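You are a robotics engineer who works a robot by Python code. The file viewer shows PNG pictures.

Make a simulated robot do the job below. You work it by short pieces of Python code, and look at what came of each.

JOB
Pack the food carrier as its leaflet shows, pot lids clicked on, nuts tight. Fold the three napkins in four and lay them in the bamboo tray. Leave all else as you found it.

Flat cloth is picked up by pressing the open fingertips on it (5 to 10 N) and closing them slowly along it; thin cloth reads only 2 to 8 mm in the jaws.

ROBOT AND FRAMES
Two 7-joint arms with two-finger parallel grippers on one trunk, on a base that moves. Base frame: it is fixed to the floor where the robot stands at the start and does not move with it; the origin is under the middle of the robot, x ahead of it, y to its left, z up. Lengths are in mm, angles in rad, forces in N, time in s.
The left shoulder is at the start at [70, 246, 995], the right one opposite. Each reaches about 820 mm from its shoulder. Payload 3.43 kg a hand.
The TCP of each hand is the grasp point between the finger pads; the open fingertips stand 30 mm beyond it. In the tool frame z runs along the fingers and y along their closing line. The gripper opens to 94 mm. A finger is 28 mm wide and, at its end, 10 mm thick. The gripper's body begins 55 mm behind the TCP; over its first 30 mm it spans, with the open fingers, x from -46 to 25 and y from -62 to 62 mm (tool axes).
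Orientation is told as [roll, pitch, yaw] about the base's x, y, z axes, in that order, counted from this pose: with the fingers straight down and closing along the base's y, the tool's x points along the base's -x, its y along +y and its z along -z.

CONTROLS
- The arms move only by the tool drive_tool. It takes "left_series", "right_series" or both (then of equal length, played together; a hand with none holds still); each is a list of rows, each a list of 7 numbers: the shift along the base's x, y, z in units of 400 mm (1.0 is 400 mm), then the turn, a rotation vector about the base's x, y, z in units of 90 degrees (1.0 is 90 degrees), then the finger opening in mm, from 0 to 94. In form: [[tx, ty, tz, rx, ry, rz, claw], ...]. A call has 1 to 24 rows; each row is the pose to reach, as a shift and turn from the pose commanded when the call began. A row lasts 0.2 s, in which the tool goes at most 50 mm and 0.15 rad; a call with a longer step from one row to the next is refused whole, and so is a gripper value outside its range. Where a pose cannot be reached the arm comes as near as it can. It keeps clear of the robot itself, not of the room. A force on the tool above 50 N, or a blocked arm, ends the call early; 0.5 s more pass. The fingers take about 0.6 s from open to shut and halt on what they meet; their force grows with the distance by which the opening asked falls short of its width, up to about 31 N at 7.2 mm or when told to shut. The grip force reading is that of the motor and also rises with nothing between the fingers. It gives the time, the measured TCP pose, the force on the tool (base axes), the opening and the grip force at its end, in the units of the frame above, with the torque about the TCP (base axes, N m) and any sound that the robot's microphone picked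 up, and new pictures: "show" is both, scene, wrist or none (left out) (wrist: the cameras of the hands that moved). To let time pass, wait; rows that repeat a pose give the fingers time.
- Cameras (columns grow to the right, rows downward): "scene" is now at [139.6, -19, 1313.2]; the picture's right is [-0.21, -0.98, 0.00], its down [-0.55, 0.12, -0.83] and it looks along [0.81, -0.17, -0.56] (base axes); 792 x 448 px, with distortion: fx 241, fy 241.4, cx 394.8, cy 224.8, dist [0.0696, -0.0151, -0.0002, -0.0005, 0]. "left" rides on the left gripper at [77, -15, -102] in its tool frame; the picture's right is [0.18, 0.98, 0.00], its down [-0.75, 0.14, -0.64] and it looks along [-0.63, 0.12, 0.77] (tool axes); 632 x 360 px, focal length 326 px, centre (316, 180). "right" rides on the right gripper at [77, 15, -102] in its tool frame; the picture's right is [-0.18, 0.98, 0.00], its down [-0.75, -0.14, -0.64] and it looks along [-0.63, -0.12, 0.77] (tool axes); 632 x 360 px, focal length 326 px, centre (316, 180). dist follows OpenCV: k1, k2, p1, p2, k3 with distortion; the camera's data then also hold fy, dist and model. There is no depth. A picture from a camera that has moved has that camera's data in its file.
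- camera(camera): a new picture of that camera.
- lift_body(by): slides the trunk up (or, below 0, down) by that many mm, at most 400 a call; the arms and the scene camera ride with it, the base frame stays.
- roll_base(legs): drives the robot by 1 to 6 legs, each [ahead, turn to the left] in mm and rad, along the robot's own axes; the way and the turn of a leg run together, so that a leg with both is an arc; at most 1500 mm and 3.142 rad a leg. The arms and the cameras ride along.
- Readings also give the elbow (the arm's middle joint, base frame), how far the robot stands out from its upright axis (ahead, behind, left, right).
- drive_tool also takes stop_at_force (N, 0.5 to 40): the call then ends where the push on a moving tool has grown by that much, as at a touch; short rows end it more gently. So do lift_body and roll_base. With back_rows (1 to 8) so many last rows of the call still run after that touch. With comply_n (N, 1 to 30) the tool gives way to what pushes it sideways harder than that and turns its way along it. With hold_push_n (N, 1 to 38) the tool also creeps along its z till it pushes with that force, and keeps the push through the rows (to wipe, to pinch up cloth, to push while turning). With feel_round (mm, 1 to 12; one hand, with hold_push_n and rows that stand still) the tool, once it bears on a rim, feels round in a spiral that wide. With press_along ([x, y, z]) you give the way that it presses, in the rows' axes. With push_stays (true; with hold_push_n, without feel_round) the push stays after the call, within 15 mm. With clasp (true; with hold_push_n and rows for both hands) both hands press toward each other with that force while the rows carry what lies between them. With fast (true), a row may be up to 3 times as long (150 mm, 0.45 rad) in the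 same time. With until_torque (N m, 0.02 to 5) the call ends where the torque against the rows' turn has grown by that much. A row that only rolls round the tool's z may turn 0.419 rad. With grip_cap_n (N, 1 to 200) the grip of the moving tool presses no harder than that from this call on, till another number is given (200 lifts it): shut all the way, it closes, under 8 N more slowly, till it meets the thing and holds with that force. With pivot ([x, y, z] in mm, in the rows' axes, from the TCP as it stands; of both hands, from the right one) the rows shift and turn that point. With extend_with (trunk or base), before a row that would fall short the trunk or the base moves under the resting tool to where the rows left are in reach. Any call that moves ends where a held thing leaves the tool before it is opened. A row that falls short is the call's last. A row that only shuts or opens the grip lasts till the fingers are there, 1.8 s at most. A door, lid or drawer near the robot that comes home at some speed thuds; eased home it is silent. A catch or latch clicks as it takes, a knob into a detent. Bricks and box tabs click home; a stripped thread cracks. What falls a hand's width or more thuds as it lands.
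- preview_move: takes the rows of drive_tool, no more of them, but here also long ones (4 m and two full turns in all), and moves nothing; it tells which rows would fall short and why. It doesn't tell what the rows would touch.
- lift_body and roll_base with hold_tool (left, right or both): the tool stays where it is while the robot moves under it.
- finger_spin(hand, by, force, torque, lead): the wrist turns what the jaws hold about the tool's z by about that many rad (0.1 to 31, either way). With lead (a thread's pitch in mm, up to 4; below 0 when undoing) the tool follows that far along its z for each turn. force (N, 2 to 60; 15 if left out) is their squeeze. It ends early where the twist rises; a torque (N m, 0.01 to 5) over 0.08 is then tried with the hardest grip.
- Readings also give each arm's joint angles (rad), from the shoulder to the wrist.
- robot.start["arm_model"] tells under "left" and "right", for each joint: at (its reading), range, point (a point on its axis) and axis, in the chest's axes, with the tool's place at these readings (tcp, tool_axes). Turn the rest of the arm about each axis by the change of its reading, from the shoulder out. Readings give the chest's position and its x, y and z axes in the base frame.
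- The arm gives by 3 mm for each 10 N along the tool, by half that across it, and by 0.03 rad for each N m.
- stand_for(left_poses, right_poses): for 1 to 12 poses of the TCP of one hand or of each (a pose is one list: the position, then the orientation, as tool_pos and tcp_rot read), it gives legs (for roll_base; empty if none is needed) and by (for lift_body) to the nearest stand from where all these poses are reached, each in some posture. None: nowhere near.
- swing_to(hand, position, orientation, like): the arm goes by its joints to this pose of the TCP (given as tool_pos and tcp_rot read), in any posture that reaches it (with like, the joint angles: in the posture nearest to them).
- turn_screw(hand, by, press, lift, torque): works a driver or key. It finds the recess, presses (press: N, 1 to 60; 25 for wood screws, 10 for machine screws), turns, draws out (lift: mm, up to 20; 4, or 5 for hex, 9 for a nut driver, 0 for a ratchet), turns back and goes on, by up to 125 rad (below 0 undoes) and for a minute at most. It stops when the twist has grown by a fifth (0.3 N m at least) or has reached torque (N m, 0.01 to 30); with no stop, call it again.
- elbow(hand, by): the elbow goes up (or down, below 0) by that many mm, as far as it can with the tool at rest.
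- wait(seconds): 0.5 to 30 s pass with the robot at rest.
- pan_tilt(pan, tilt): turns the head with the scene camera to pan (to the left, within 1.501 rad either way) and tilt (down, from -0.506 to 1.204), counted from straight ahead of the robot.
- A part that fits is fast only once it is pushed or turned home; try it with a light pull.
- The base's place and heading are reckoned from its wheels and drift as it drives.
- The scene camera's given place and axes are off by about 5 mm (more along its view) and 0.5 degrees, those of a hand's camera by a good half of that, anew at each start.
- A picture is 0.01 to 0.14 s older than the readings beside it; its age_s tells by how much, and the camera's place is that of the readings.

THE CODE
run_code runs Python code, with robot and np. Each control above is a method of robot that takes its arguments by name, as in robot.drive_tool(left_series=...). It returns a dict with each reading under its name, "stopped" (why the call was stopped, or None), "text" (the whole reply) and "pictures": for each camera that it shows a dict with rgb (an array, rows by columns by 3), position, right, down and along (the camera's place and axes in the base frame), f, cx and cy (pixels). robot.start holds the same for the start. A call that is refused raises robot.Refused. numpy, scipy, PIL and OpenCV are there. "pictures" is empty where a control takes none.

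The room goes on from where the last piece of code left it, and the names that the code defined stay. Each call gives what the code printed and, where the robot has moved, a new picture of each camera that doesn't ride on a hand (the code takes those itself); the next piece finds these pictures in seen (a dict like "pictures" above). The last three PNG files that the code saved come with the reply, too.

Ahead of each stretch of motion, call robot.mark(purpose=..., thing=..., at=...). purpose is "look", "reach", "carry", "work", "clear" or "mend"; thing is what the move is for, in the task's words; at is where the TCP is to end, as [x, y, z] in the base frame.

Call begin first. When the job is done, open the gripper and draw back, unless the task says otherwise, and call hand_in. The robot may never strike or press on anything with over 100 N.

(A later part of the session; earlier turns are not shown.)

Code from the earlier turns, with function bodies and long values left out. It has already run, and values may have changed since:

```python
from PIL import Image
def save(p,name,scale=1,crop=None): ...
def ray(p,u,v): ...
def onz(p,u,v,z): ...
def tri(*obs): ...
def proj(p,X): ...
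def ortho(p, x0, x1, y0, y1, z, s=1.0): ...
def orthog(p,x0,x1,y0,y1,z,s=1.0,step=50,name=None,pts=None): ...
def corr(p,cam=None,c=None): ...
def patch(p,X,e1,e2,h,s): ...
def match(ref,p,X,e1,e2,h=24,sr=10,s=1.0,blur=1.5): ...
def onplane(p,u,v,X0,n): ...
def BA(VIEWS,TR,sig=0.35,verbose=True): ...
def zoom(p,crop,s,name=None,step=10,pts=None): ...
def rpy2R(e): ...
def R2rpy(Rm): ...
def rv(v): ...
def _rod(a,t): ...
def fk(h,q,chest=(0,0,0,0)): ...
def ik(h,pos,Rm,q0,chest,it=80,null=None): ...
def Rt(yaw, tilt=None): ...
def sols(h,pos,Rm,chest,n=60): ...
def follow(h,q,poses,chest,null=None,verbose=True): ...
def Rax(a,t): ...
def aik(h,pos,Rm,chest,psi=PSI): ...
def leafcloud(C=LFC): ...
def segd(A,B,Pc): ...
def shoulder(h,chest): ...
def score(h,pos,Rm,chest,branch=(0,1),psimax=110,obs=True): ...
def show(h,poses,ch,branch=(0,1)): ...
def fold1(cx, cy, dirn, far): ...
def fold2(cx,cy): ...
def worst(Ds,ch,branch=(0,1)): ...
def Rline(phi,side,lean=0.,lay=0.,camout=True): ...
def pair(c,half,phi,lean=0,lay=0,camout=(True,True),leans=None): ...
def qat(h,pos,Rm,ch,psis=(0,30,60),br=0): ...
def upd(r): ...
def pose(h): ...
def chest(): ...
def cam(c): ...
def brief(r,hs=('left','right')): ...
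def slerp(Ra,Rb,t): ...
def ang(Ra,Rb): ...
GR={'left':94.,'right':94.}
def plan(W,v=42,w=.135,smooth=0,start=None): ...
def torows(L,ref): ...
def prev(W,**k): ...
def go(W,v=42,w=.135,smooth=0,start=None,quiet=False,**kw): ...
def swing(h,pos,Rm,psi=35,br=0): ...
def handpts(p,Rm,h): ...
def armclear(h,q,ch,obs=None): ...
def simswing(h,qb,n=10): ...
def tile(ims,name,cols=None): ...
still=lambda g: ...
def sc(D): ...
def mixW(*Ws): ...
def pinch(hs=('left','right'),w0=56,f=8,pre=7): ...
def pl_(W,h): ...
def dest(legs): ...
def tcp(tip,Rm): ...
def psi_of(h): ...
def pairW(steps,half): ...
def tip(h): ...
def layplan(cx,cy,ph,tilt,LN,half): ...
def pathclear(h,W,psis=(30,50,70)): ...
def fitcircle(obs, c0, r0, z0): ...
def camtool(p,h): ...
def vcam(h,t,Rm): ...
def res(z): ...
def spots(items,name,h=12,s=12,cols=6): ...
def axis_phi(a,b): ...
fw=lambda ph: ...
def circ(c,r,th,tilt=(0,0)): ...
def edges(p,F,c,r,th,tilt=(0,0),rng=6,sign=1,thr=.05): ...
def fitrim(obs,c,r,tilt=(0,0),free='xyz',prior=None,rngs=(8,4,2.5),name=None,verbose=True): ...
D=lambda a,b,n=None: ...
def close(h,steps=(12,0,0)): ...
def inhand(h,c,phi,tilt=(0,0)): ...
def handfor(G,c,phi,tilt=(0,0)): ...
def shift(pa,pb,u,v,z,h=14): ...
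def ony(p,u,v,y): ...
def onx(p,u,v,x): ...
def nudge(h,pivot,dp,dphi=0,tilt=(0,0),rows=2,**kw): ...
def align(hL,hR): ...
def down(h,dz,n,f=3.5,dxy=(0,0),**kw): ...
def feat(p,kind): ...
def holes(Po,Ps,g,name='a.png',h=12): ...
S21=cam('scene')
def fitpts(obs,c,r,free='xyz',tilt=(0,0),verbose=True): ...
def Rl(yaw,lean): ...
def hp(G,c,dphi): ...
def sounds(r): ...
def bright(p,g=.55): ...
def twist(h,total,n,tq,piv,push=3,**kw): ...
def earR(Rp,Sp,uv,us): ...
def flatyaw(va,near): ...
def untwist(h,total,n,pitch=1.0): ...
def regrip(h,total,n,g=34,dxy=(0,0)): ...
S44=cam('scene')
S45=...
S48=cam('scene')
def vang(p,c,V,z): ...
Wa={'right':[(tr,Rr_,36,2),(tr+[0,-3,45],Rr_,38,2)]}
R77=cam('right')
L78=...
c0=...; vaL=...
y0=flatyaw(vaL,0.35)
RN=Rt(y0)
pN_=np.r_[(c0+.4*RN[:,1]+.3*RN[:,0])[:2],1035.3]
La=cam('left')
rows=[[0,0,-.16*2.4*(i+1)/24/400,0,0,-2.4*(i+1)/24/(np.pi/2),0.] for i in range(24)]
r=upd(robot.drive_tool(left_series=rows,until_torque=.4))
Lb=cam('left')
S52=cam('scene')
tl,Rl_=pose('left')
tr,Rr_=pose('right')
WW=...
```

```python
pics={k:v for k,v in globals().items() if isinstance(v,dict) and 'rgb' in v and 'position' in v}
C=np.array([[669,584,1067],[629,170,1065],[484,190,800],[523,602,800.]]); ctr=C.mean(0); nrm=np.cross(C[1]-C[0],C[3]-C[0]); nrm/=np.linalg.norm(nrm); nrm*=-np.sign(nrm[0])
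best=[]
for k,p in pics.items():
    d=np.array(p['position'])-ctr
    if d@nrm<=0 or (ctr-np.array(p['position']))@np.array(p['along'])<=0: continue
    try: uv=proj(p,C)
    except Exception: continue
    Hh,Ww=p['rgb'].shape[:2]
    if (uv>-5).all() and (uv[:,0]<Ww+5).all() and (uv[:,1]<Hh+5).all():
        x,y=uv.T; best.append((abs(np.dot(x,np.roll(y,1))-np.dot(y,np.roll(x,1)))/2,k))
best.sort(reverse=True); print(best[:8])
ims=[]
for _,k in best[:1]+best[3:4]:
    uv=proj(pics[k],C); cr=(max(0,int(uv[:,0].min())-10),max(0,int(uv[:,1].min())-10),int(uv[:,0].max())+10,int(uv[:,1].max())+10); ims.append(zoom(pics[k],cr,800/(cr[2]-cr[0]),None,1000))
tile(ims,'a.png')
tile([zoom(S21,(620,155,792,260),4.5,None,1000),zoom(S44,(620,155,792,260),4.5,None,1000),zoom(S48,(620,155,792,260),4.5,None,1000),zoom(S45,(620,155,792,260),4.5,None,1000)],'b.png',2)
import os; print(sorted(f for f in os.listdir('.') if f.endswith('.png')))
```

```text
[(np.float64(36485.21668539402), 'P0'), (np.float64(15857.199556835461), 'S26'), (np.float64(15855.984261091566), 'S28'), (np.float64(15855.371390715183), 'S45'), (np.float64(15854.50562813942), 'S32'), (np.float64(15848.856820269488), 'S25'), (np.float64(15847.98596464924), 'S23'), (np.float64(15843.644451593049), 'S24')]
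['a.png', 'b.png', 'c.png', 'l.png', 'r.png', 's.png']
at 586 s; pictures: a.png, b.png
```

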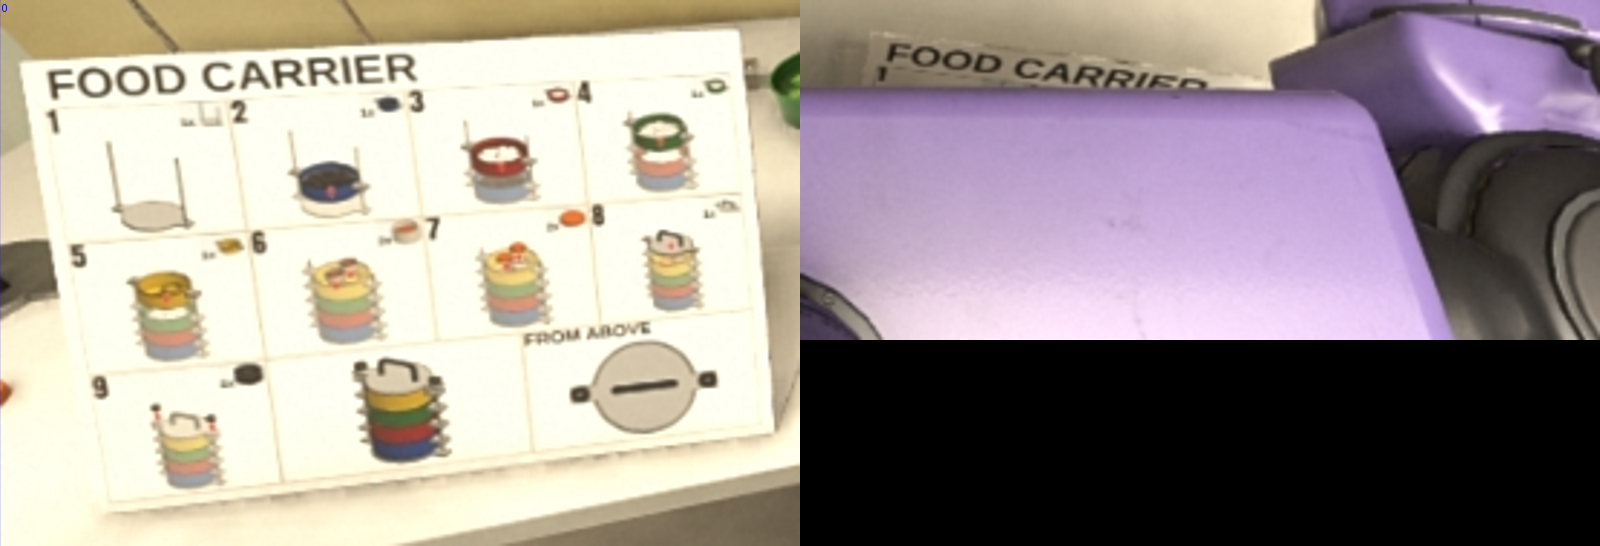

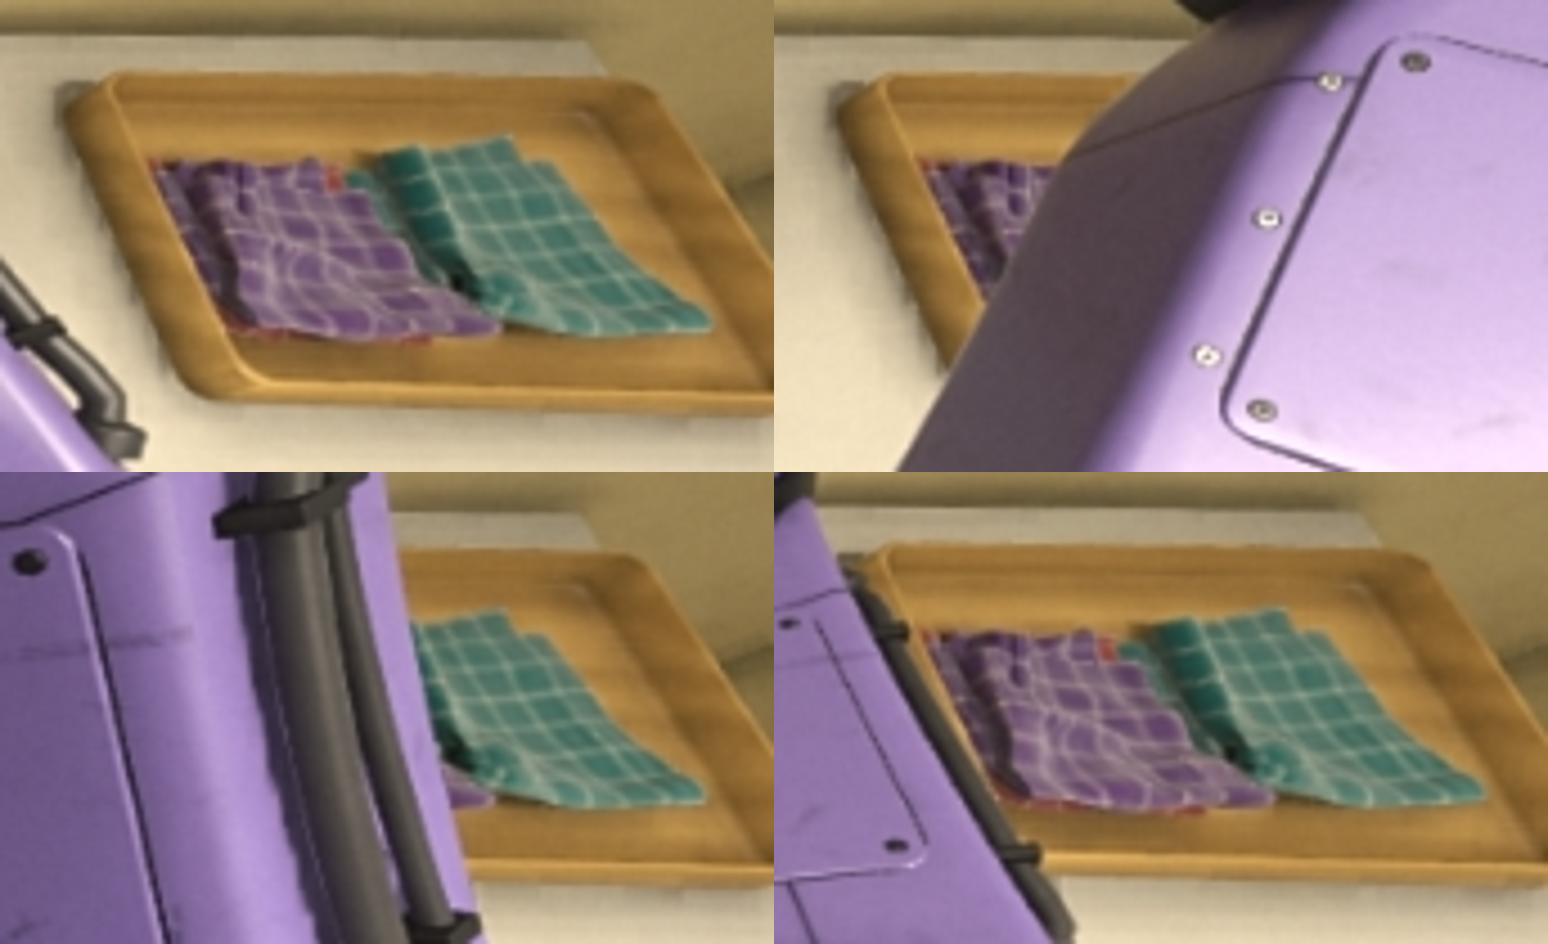

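Request:
hand_in()

```text
Handed in.
```

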